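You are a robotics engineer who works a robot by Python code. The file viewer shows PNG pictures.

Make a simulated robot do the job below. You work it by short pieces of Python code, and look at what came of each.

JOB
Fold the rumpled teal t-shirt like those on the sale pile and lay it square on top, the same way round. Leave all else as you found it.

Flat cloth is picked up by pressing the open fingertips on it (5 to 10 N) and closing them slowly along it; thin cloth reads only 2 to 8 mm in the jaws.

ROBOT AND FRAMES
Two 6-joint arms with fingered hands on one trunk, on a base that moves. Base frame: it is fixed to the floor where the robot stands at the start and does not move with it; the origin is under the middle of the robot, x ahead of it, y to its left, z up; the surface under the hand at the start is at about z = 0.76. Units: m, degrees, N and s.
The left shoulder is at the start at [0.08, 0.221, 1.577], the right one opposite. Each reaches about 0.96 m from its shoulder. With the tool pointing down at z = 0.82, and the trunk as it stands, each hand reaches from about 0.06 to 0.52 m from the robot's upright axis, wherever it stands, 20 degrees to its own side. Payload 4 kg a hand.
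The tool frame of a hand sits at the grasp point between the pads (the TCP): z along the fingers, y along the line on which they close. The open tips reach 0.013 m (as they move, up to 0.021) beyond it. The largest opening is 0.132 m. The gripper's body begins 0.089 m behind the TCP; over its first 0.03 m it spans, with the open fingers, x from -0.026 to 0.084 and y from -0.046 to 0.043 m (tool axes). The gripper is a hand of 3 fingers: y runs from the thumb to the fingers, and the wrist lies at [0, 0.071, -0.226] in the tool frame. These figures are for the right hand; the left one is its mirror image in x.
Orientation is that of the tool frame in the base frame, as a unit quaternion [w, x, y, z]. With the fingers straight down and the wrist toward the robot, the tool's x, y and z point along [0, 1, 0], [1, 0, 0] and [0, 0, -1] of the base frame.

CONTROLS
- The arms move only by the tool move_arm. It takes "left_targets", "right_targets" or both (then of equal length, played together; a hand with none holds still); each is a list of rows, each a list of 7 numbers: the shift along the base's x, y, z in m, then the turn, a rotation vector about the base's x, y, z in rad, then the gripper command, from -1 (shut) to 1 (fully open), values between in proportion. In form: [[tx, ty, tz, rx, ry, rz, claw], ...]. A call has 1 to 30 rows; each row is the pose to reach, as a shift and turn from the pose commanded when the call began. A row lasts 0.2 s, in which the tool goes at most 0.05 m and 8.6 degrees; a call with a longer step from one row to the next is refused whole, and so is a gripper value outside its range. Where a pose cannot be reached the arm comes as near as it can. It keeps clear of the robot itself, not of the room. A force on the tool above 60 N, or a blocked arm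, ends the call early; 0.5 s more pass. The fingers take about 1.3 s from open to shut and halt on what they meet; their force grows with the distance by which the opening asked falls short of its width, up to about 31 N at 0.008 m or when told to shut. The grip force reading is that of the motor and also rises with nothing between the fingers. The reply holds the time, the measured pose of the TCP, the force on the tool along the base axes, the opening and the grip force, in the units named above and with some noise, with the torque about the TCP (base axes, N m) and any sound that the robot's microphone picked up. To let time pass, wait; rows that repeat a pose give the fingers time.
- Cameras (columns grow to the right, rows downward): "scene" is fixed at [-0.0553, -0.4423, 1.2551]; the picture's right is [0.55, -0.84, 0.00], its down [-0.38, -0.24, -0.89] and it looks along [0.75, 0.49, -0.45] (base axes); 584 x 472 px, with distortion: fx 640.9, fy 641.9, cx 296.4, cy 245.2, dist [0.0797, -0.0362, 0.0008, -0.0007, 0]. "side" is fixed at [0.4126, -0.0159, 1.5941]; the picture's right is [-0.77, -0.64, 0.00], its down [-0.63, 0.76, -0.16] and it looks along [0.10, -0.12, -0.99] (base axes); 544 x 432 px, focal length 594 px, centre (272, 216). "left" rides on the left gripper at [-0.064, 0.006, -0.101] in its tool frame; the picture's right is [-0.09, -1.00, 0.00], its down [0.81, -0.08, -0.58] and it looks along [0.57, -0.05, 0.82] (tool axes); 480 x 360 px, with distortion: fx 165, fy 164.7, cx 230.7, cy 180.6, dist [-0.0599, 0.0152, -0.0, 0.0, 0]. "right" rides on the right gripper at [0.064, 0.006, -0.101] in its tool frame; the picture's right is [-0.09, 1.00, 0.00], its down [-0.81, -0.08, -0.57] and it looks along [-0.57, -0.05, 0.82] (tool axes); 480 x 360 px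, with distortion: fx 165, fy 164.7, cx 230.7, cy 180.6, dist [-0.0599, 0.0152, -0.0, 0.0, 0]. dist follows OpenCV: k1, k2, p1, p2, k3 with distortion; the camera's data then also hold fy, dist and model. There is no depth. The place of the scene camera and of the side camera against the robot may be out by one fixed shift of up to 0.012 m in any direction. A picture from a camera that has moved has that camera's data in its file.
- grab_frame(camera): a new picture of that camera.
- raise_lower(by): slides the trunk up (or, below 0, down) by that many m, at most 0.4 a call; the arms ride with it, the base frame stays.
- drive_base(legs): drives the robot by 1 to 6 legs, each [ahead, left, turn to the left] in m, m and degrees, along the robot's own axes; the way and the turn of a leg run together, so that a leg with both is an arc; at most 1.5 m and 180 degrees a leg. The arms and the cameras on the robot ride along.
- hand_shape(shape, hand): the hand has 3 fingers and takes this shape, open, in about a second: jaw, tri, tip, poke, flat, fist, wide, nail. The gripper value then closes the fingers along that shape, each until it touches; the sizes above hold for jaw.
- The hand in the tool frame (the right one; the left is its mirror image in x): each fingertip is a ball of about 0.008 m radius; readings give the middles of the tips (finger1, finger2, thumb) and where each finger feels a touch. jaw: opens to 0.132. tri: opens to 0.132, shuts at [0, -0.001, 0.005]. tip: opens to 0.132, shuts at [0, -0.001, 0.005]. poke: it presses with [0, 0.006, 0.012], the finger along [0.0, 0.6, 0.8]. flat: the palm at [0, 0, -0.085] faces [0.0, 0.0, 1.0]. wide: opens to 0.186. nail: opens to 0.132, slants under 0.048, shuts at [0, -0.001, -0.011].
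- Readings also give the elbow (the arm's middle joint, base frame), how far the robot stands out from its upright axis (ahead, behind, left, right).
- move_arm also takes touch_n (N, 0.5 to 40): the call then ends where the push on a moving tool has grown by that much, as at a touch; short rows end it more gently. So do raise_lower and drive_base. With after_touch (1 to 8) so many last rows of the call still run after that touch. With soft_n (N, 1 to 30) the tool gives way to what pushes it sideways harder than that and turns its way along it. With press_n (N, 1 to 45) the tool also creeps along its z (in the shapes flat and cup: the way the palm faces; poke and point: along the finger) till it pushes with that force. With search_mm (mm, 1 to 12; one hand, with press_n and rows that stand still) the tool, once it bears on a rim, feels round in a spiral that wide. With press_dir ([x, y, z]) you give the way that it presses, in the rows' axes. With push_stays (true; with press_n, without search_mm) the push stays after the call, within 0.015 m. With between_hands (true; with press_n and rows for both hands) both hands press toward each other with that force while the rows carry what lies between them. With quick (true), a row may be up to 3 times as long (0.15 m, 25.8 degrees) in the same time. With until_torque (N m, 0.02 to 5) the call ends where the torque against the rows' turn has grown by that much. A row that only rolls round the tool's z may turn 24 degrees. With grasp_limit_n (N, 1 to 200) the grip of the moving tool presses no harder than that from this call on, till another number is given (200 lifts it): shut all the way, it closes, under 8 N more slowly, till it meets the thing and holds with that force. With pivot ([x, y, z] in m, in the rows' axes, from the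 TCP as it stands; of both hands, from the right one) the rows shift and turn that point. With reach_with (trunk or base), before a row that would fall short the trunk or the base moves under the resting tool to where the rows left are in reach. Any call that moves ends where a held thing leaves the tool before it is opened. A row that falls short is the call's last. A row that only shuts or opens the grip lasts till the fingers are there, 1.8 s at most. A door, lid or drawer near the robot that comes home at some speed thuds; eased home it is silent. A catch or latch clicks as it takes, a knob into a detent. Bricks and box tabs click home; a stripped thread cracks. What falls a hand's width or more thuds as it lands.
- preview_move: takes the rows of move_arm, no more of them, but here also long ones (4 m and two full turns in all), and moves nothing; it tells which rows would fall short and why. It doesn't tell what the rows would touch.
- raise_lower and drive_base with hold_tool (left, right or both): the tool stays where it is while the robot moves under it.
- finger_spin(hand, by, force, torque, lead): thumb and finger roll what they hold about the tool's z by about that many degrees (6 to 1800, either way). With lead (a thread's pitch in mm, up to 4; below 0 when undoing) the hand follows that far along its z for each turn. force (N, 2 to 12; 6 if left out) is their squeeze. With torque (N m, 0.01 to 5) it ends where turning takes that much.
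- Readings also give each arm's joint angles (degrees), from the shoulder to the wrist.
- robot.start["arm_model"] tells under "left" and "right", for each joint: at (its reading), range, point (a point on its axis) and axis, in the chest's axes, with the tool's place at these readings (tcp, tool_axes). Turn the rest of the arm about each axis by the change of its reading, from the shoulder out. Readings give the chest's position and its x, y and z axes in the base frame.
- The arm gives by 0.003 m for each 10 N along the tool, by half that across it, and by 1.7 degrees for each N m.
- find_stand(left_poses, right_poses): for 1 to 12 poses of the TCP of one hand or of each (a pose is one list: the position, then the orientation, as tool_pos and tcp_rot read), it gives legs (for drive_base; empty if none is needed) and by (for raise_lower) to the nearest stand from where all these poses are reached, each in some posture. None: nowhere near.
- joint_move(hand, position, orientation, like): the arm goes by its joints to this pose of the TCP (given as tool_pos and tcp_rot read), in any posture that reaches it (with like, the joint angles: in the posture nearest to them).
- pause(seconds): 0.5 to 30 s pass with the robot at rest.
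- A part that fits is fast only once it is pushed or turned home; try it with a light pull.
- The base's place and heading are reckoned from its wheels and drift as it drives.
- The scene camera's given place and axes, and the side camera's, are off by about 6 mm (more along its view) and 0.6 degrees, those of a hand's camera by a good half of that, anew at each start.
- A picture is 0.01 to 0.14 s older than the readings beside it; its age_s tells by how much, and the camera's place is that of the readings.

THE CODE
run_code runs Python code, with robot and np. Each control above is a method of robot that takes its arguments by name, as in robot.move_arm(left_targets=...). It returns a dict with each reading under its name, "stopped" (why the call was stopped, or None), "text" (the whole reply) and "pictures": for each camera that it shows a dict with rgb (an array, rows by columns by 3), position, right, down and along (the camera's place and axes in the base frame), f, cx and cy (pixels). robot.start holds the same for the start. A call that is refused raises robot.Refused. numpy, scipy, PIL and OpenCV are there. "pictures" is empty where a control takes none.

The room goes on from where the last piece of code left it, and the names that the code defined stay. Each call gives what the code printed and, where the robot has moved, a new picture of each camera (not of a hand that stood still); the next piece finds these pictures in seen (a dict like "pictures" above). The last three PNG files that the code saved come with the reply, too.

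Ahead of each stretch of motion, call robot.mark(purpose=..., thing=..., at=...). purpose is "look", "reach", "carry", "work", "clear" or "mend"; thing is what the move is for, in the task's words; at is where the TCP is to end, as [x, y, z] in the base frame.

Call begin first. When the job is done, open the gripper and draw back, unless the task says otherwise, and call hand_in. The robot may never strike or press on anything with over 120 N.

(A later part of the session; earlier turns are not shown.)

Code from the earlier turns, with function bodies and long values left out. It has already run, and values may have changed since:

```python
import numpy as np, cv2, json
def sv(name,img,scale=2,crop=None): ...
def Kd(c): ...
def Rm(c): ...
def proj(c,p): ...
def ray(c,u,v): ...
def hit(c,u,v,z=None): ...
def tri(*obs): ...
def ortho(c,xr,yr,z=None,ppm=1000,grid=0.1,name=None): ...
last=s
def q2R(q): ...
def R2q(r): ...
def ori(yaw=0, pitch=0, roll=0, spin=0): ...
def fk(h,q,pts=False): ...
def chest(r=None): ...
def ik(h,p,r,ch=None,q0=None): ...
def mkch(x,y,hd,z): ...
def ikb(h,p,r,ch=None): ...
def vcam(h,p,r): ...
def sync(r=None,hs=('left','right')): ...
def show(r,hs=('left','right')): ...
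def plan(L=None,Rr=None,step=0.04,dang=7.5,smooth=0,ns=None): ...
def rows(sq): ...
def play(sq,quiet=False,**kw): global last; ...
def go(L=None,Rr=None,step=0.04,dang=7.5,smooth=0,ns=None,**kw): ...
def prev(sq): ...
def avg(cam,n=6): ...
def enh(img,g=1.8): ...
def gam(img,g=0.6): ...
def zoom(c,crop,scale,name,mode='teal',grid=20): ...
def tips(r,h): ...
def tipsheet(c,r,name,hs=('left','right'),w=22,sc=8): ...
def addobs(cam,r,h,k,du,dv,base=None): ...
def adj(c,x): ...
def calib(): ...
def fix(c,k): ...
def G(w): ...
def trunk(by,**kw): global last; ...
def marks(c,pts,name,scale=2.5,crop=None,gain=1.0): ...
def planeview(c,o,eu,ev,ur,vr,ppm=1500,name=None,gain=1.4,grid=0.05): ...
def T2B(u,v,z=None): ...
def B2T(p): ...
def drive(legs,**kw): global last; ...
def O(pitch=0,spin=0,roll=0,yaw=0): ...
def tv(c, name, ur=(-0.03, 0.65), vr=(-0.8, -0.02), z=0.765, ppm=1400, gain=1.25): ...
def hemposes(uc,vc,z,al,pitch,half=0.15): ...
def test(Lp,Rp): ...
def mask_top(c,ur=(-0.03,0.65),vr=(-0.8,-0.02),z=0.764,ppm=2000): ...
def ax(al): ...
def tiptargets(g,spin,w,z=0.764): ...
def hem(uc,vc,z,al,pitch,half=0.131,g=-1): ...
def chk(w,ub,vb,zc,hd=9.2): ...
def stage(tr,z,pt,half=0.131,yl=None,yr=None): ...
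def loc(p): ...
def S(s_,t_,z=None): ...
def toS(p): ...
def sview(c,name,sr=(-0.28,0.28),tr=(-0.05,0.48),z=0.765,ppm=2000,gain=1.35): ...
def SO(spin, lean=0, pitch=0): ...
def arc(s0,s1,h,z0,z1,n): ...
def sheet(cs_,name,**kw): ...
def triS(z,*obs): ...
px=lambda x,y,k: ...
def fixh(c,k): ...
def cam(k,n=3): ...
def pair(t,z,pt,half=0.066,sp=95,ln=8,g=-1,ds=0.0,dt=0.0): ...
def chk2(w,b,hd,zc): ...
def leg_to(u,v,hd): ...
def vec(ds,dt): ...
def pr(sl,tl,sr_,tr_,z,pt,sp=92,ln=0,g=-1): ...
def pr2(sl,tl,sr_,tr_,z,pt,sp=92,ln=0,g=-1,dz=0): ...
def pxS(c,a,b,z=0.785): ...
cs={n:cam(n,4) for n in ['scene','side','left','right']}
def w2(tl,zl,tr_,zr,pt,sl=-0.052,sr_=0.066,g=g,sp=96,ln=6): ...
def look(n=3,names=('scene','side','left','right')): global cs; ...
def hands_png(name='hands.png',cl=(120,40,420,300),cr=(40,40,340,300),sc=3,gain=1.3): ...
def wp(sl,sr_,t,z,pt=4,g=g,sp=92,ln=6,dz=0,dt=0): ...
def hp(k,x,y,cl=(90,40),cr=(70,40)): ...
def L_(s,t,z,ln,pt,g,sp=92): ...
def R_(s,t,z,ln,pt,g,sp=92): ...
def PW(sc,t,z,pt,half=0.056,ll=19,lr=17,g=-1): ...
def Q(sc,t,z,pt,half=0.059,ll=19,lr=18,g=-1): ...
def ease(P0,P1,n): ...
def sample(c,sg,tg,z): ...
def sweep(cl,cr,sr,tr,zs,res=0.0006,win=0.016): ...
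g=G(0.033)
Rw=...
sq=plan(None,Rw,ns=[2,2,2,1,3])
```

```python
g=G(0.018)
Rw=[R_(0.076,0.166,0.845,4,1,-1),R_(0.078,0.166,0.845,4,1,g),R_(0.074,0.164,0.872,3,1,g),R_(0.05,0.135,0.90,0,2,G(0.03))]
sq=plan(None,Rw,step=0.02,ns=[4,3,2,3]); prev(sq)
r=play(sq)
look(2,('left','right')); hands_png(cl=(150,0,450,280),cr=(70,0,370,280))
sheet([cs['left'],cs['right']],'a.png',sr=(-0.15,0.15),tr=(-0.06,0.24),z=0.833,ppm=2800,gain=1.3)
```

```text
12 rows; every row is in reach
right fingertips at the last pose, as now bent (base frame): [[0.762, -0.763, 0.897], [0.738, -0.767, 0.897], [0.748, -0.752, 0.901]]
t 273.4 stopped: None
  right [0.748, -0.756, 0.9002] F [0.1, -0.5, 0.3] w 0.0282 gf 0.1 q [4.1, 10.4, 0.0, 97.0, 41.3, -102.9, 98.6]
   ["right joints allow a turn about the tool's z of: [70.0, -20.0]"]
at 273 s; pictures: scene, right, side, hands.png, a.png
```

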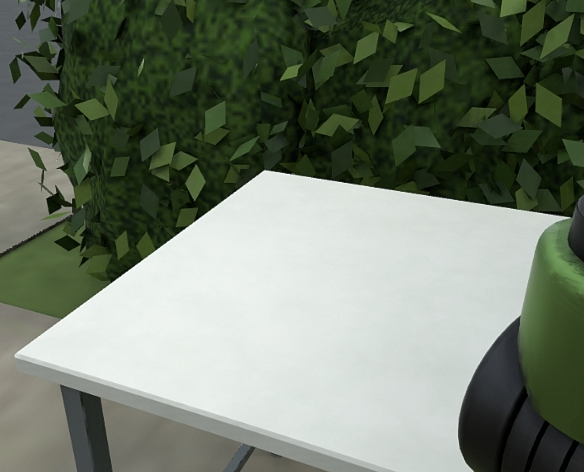

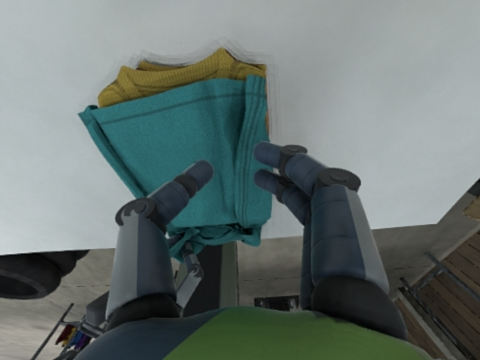

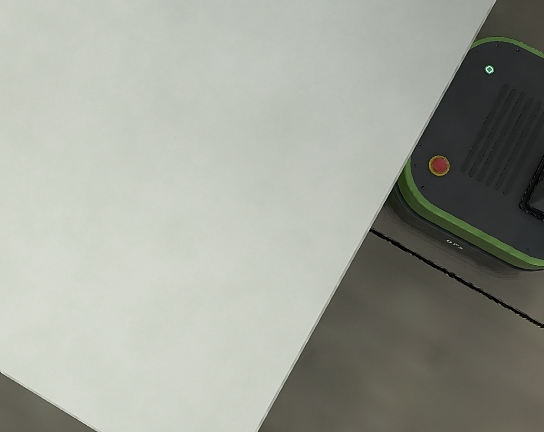

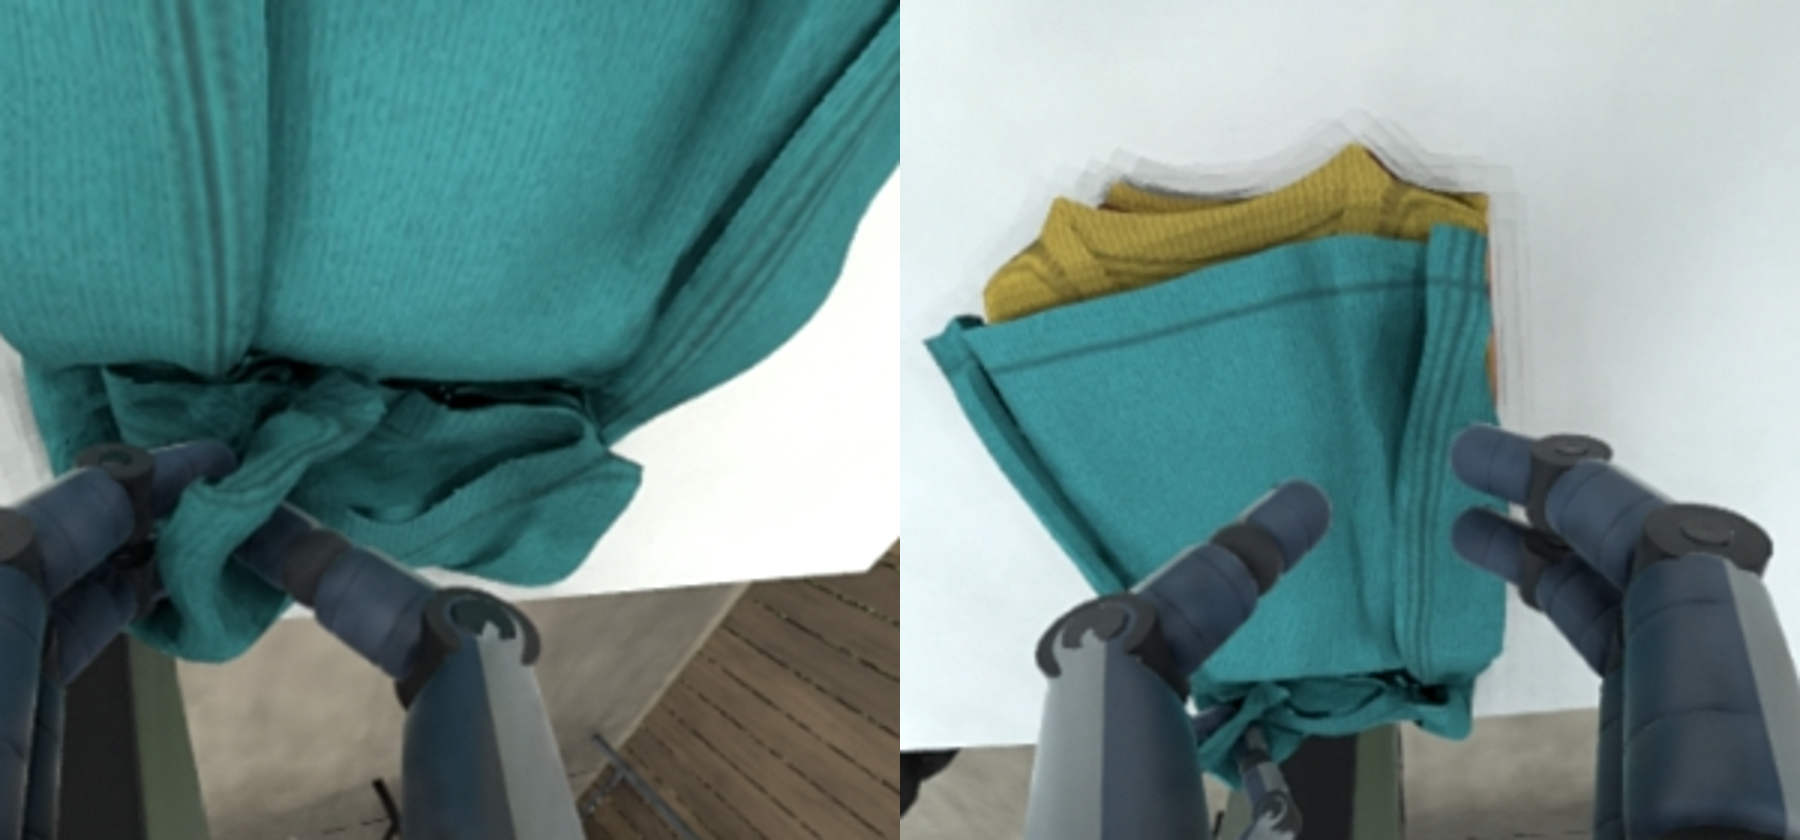

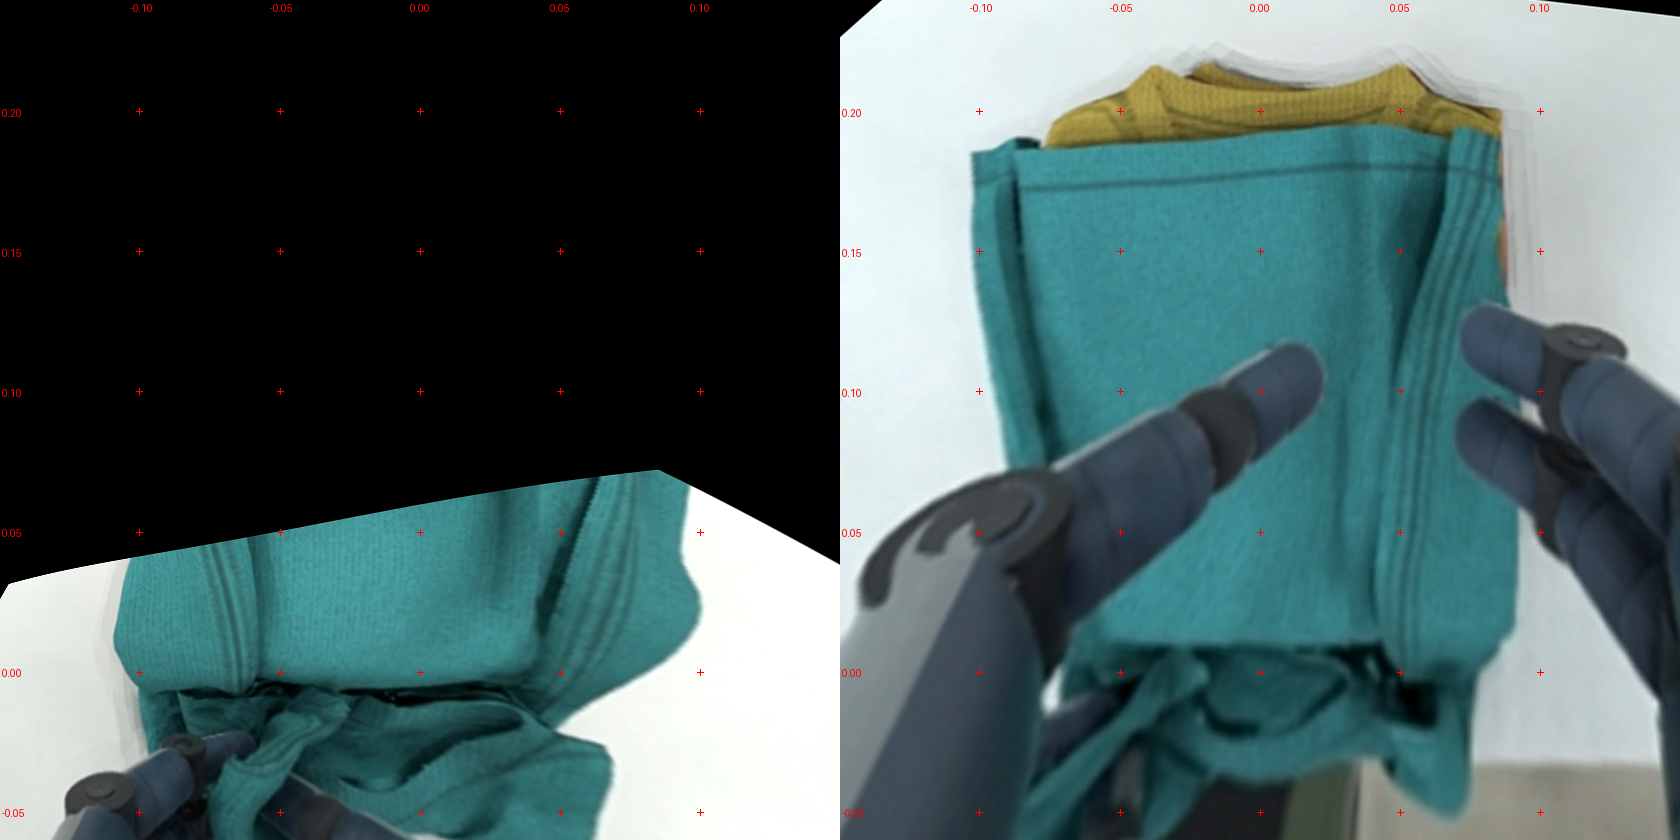

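```python
robot.mark(purpose="reach",thing="right shoulder of the teal t-shirt",at=list(S(0.075,-0.04,0.815)))
g=G(0.036)
Rw=[R_(0.068,0.03,0.895,5,3,g),R_(0.075,-0.035,0.872,9,3,g)]
sq=plan(None,Rw,step=0.035,smooth=1); prev(sq)
r=play(sq)
look(4,('left','right')); hands_png(cl=(180,60,420,240),cr=(100,60,340,240),sc=4,gain=1.7)
sheet([cs['left'],cs['right']],'a.png',sr=(-0.09,0.13),tr=(-0.14,0.04),z=0.81,ppm=4000,gain=1.7)
```

```text
6 rows; every row is in reach
right fingertips at the last pose, as now bent (base frame): [[0.602, -0.833, 0.863], [0.578, -0.837, 0.863], [0.582, -0.789, 0.871]]
t 275.2 stopped: None
  right [0.5855, -0.8121, 0.8731] F [0.0, -0.4, 0.3] w 0.0332 gf 0.1 q [18.1, -15.0, 0.0, 116.9, 50.5, -107.9, 87.0]
   ["right joints allow a turn about the tool's z of: [80.0, -10.0]"]
at 275 s; pictures: scene, right, side, hands.png, a.png
```

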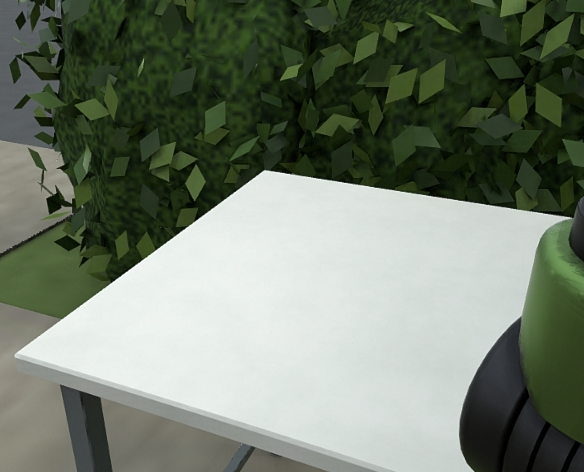

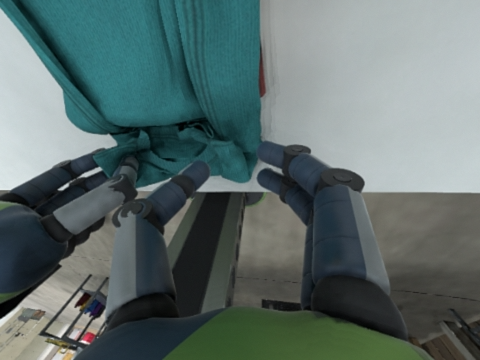

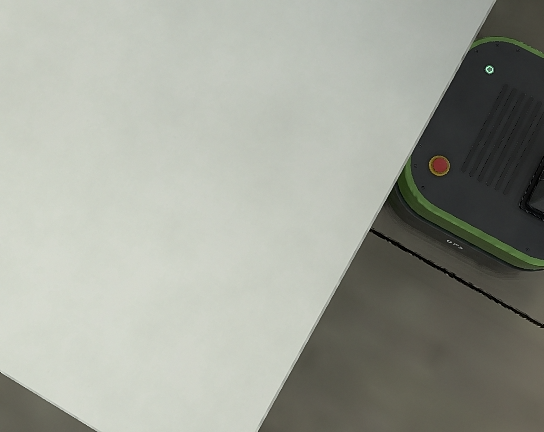

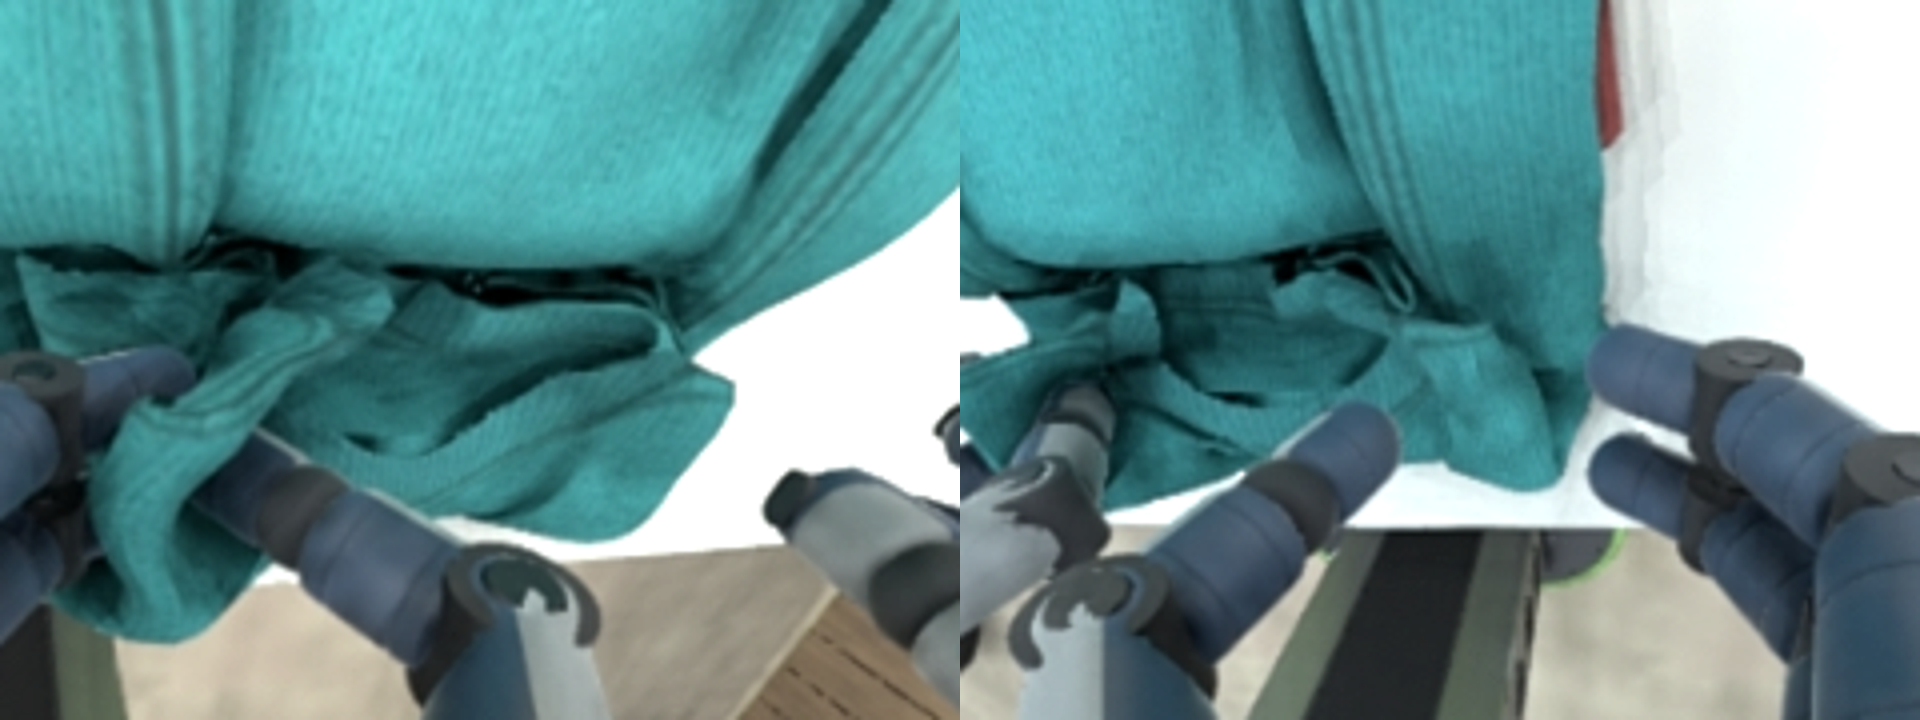

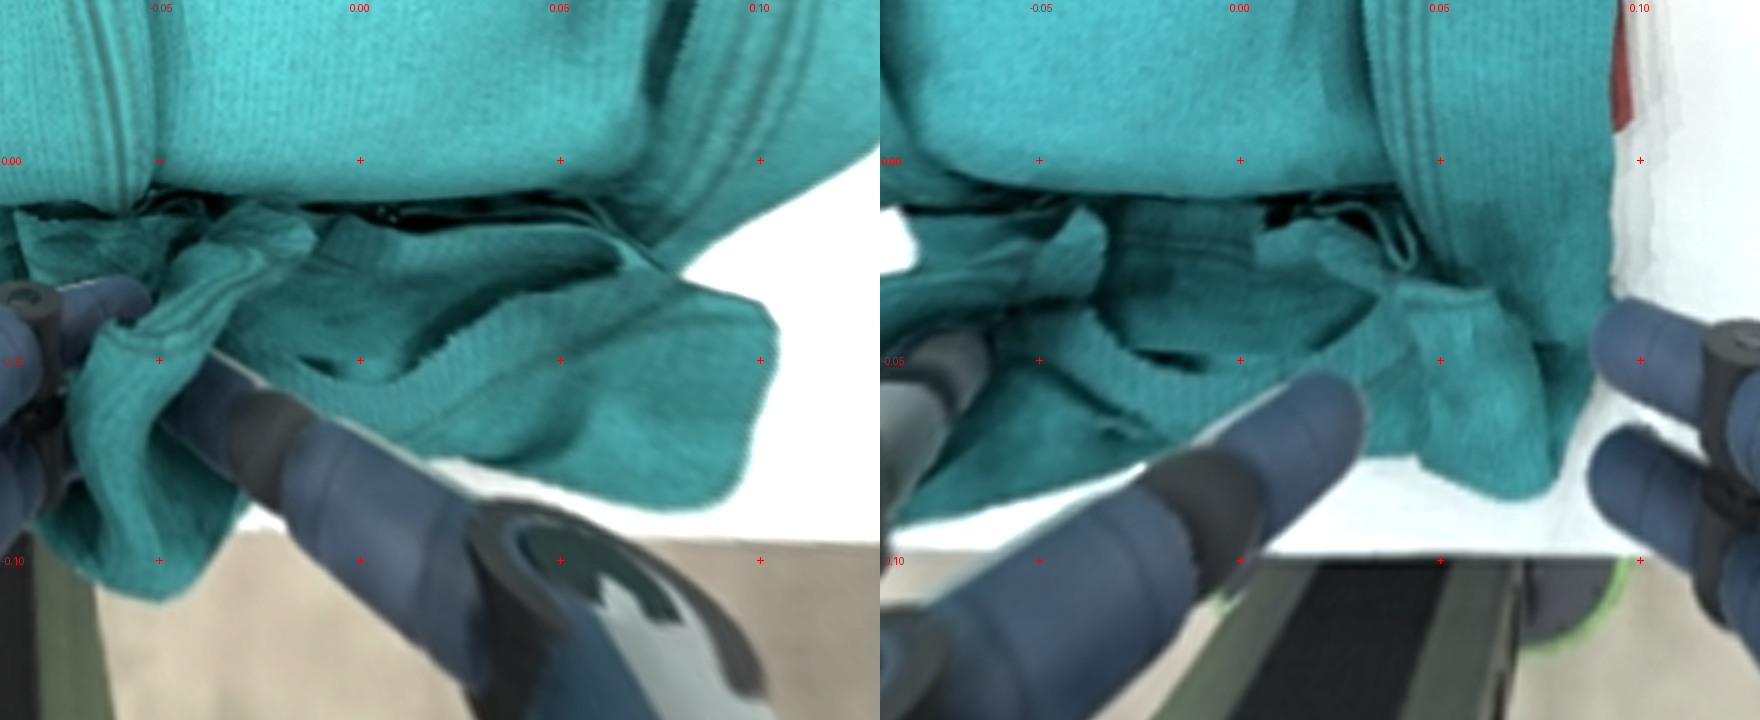

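```python
def hq(k,x,y,cl,cr,sc,W):
    if k=='left': return (cs[k],cl[0]+(x+.5)/sc-.5,cl[1]+(y+.5)/sc-.5)
    return (cs[k],cr[0]+(x-W+.5)/sc-.5,cr[1]+(y+.5)/sc-.5)
kw=dict(cl=(180,60),cr=(100,60),sc=4,W=960)
for nm,a,b in [('corner',(733,385),(1488,324)),('low',(610,538),(1535,488)),('seam/band',(668,340),(1405,322)),('frontneck',(420,455),(1265,406))]:
    p,e=tri(hq('left',*a,**kw),hq('right',*b,**kw)); print(nm,toS(p).round(3),p[2],e)
```

```text
corner [ 0.067 -0.026] 0.8314 [0.0011, 0.0011]
low [ 0.072 -0.08 ] 0.8177 [0.0005, 0.0005]
seam/band [ 0.047 -0.021] 0.8282 [0.0027, 0.0027]
frontneck [-0.002 -0.049] 0.8208 [0.0005, 0.0005]
at 275 s; pictures: none, as the robot has not moved
```

```python
g=G(0.034)
Rw=[R_(0.072,-0.047,0.85,18,4,g),R_(0.071,-0.049,0.824,24,4,g),R_(0.0646,-0.049,0.823,24,4,g),
    R_(0.057,-0.049,0.8225,26,4,G(0.018)),R_(0.051,-0.049,0.822,27,4,G(0.004)),R_(0.051,-0.049,0.822,27,4,-1),R_(0.051,-0.049,0.822,27,4,-1)]
sq=plan(None,Rw,step=0.015,ns=[2,3,2,2,2,1,2]); prev(sq)
```

```text
14 rows; every row is in reach
right fingertips at the last pose, as now bent (base frame): [[0.584, -0.81, 0.806], [0.56, -0.814, 0.804], [0.563, -0.766, 0.83]]
at 275 s; pictures: scene, side
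```

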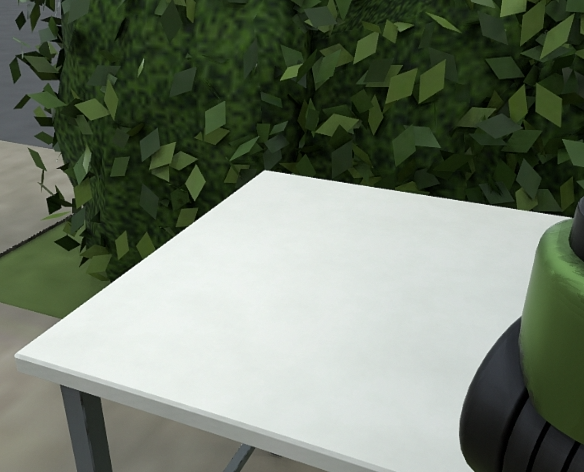

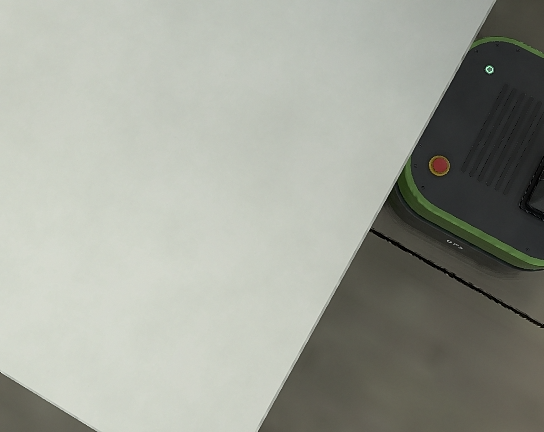

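```python
r=play(sq)
print([ (np.round(toS(p),3).tolist(),round(float(p[2]),4)) for p in tips(last,'right')])
look(3,('left','right')); hands_png(cl=(180,60,420,240),cr=(100,60,340,240),sc=4,gain=1.7)
```

```text
t 278.5 stopped: None
  right [0.5685, -0.7916, 0.8217] F [-0.4, 1.0, 0.0] w 0.0084 gf 31.6 q [26.4, -14.3, 0.0, 100.6, 64.1, -109.5, 73.8]
   ["right joints allow a turn about the tool's z of: [50.0, -10.0]"]
[([0.057, -0.036], 0.8166), ([0.057, -0.06], 0.8144), ([0.045, -0.048], 0.824)]
at 279 s; pictures: scene, right, side, hands.png
```

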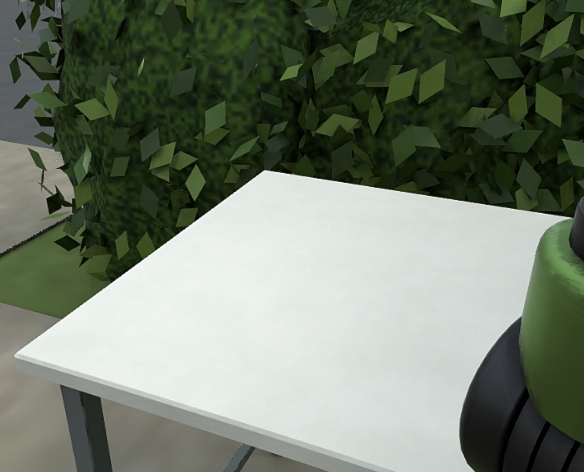

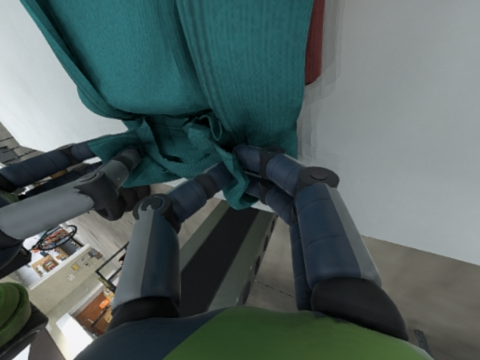

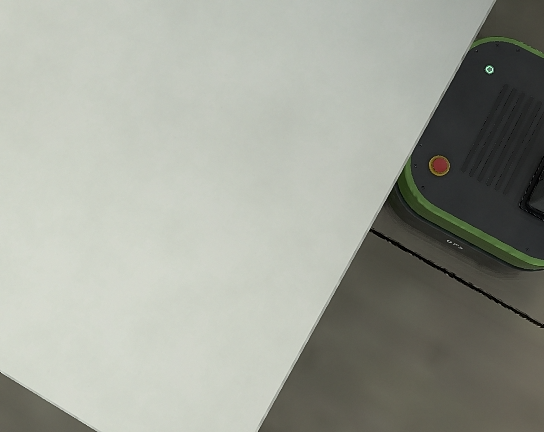

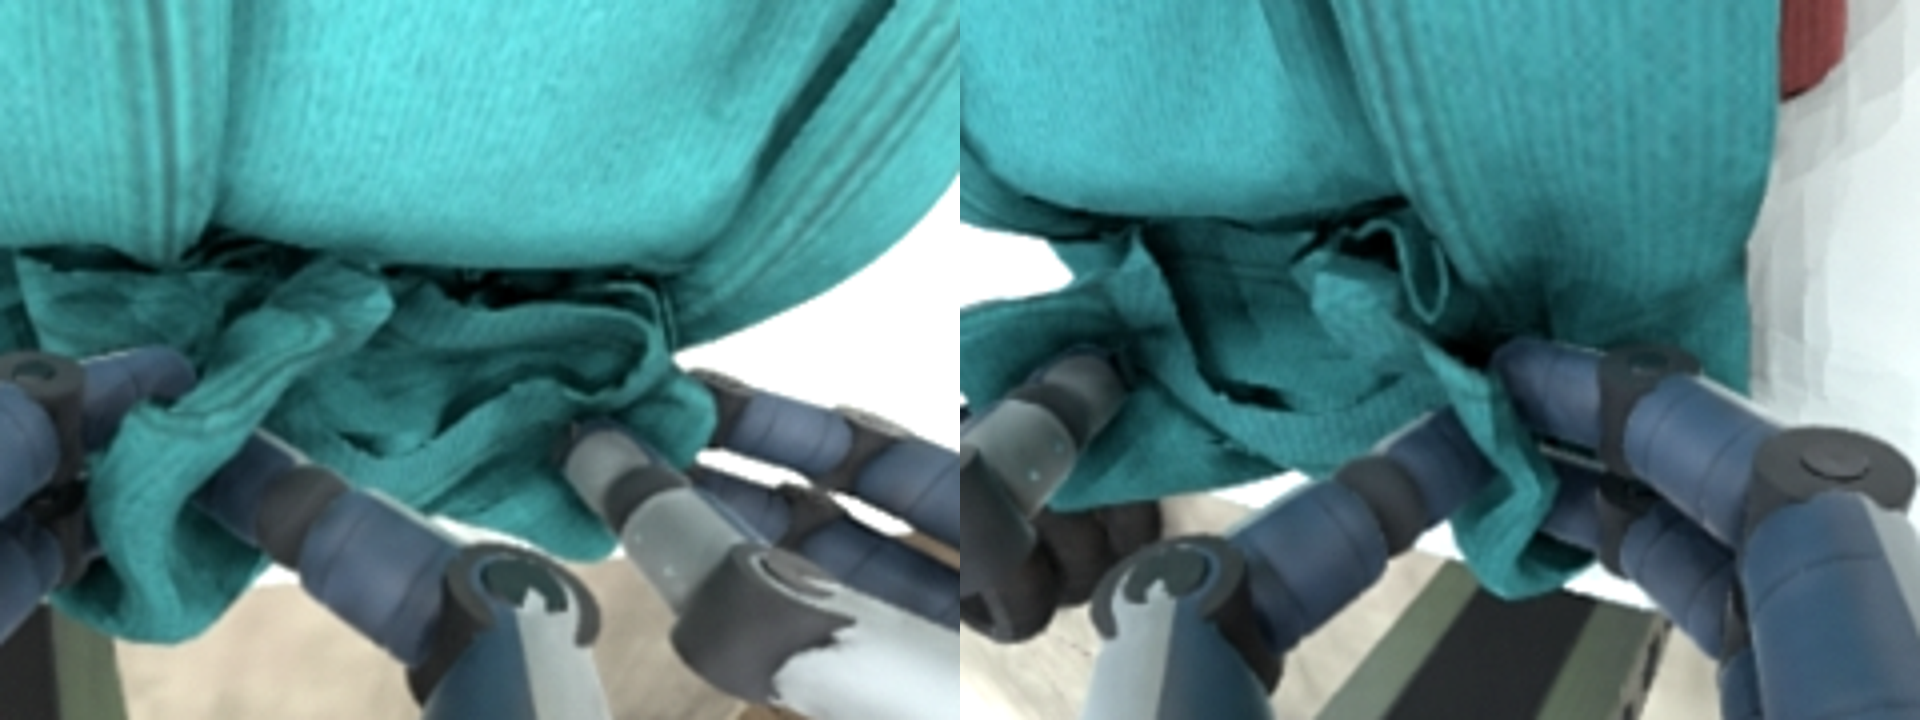

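```python
robot.mark(purpose="mend",thing="left side flap of the teal t-shirt",at=list(S(-0.071,0.048,0.842)))
g=G(0.033)
Lw=[L_(-0.065,-0.04,0.827,13,4,G(0.028)),L_(-0.068,-0.038,0.872,9,3,g),L_(-0.071,0.03,0.878,2,1,g),L_(-0.071,0.048,0.855,-1,0,g)]
Rw=[R_(0.056,-0.048,0.828,22,4,-1),None,None,None]
sq=plan(Lw,Rw,step=0.03,ns=[3,2,3,2]); prev(sq)
r=play(sq)
print([ (np.round(toS(p),3).tolist(),round(float(p[2]),4)) for p in tips(last,'left')])
look(2,('left','right')); hands_png(cl=(90,0,390,280),cr=(0,0,300,280))
sheet([cs['left'],cs['right']],'a.png',sr=(-0.15,0.15),tr=(-0.10,0.16),z=0.835,ppm=2800,gain=1.3)
```

```text
10 rows; every row is in reach
left fingertips at the last pose, as now bent (base frame): [[0.648, -0.644, 0.855], [0.624, -0.648, 0.854], [0.639, -0.66, 0.858]]
right fingertips at the last pose, as now bent (base frame): [[0.583, -0.8, 0.823], [0.559, -0.805, 0.822], [0.569, -0.79, 0.83]]
t 281.1 stopped: None
  left [0.6354, -0.6552, 0.8569] F [0.3, 0.2, 0.2] w 0.0327 gf 0.1 q [-30.8, 5.8, 0.0, 95.8, 32.4, -79.9, 122.5]
  right [0.5692, -0.7981, 0.8283] F [0.0, 0.4, -0.2] w 0.0084 gf 31.2 q [24.6, -15.2, 0.0, 104.7, 60.4, -108.3, 75.8]
   ["left joints allow a turn about the tool's z of: [60.0, -40.0]", "right joints allow a turn about the tool's z of: [40.0, -10.0]"]
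[([-0.097, 0.054], 0.8525), ([-0.095, 0.03], 0.8525), ([-0.046, 0.044], 0.8527)]
at 281 s; pictures: scene, right, left, side, hands.png, a.png
```

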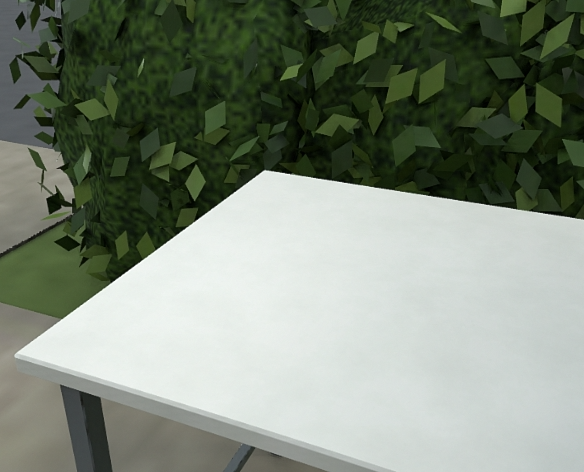

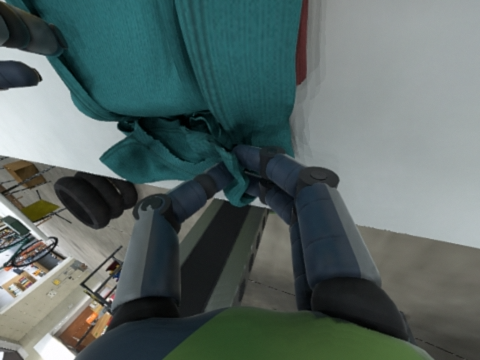

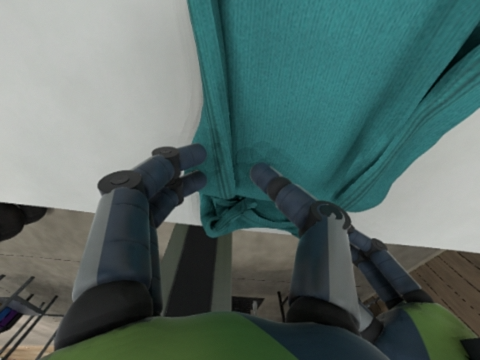

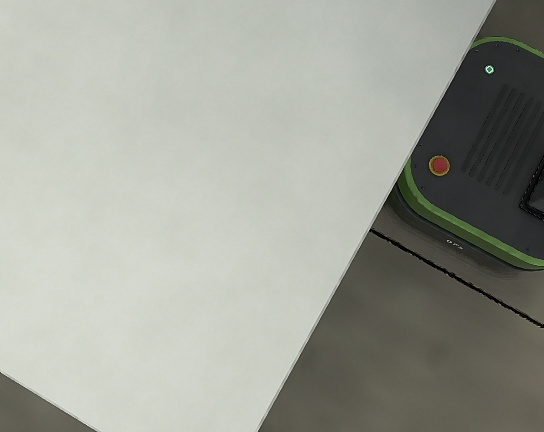

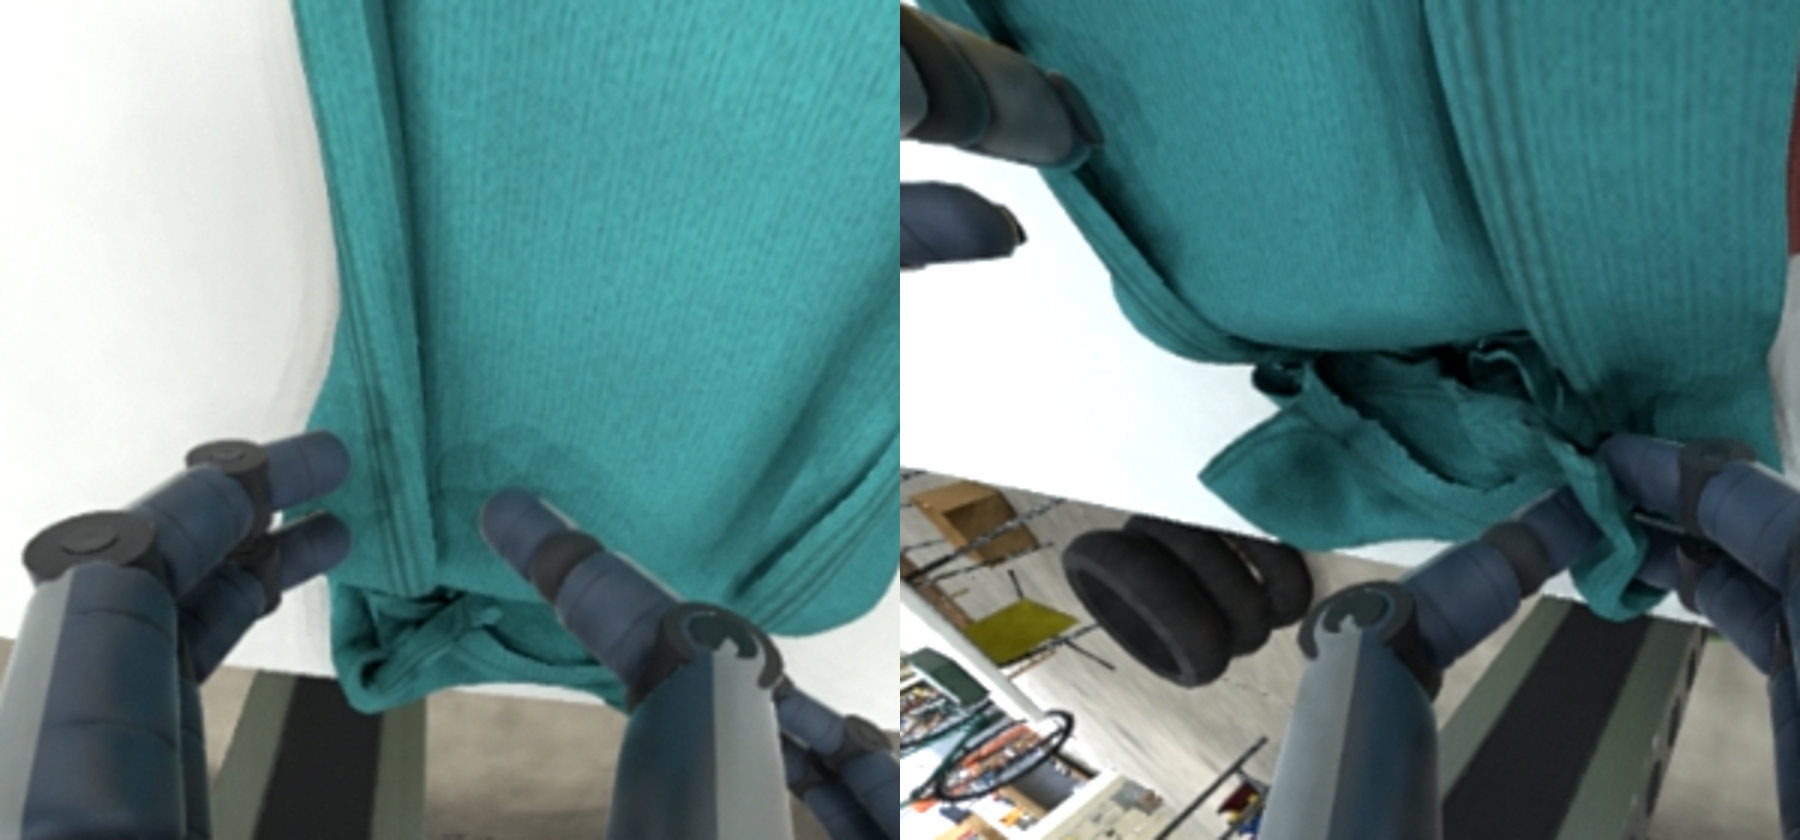

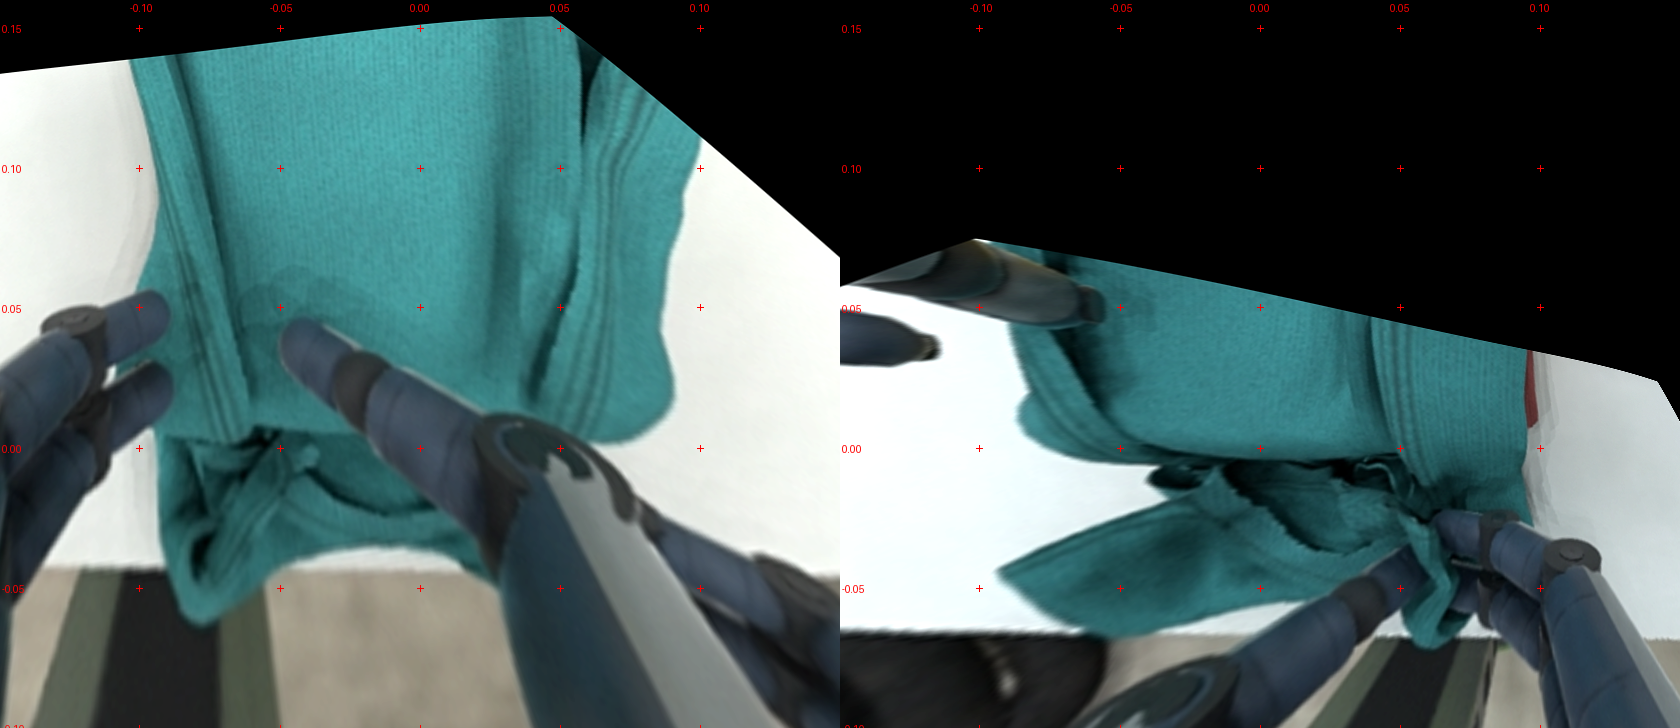

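```python
Lw=[L_(-0.071,0.048,0.839,1,0,G(0.033)),L_(-0.071,0.048,0.839,1,0,G(0.033))]
r=play(plan(Lw,None,ns=[3,1]))
print([ (np.round(toS(p),3).tolist(),round(float(p[2]),4)) for p in tips(last,'left')])
look(2,('left','right')); hands_png('b.png',cl=(90,0,390,280),cr=(0,0,300,280))
Lw=[L_(-0.070,0.048,0.839,1,0,G(0.018)),L_(-0.069,0.048,0.8385,1,0,G(0.004)),L_(-0.069,0.048,0.8385,1,0,-1),L_(-0.069,0.048,0.8385,1,0,-1)]
r=play(plan(Lw,None,ns=[3,3,1,2]))
print([ (np.round(toS(p),3).tolist(),round(float(p[2]),4)) for p in tips(last,'left')])
look(2,('left','right')); hands_png(cl=(90,0,390,280),cr=(0,0,300,280))
```

```text
t 282.3 stopped: None
  left [0.6367, -0.6548, 0.8421] F [0.6, -0.4, -0.2] w 0.0327 gf 0.2 q [-29.9, 5.0, 0.0, 93.7, 34.9, -77.1, 119.8]
   ["left joints allow a turn about the tool's z of: [60.0, -40.0]"]
[([-0.096, 0.056], 0.8369), ([-0.095, 0.031], 0.8369), ([-0.046, 0.045], 0.8388)]
t 284.9 stopped: None
  left [0.6376, -0.6581, 0.8412] F [-0.6, 0.0, 1.0] w 0.0087 gf 31.0 q [-30.1, 5.4, 0.0, 93.1, 34.8, -76.8, 119.8]
   ["left joints allow a turn about the tool's z of: [60.0, -40.0]"]
[([-0.076, 0.057], 0.8383), ([-0.072, 0.033], 0.8398), ([-0.064, 0.045], 0.8414)]
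at 286 s; pictures: scene, left, side, b.png, hands.png
```

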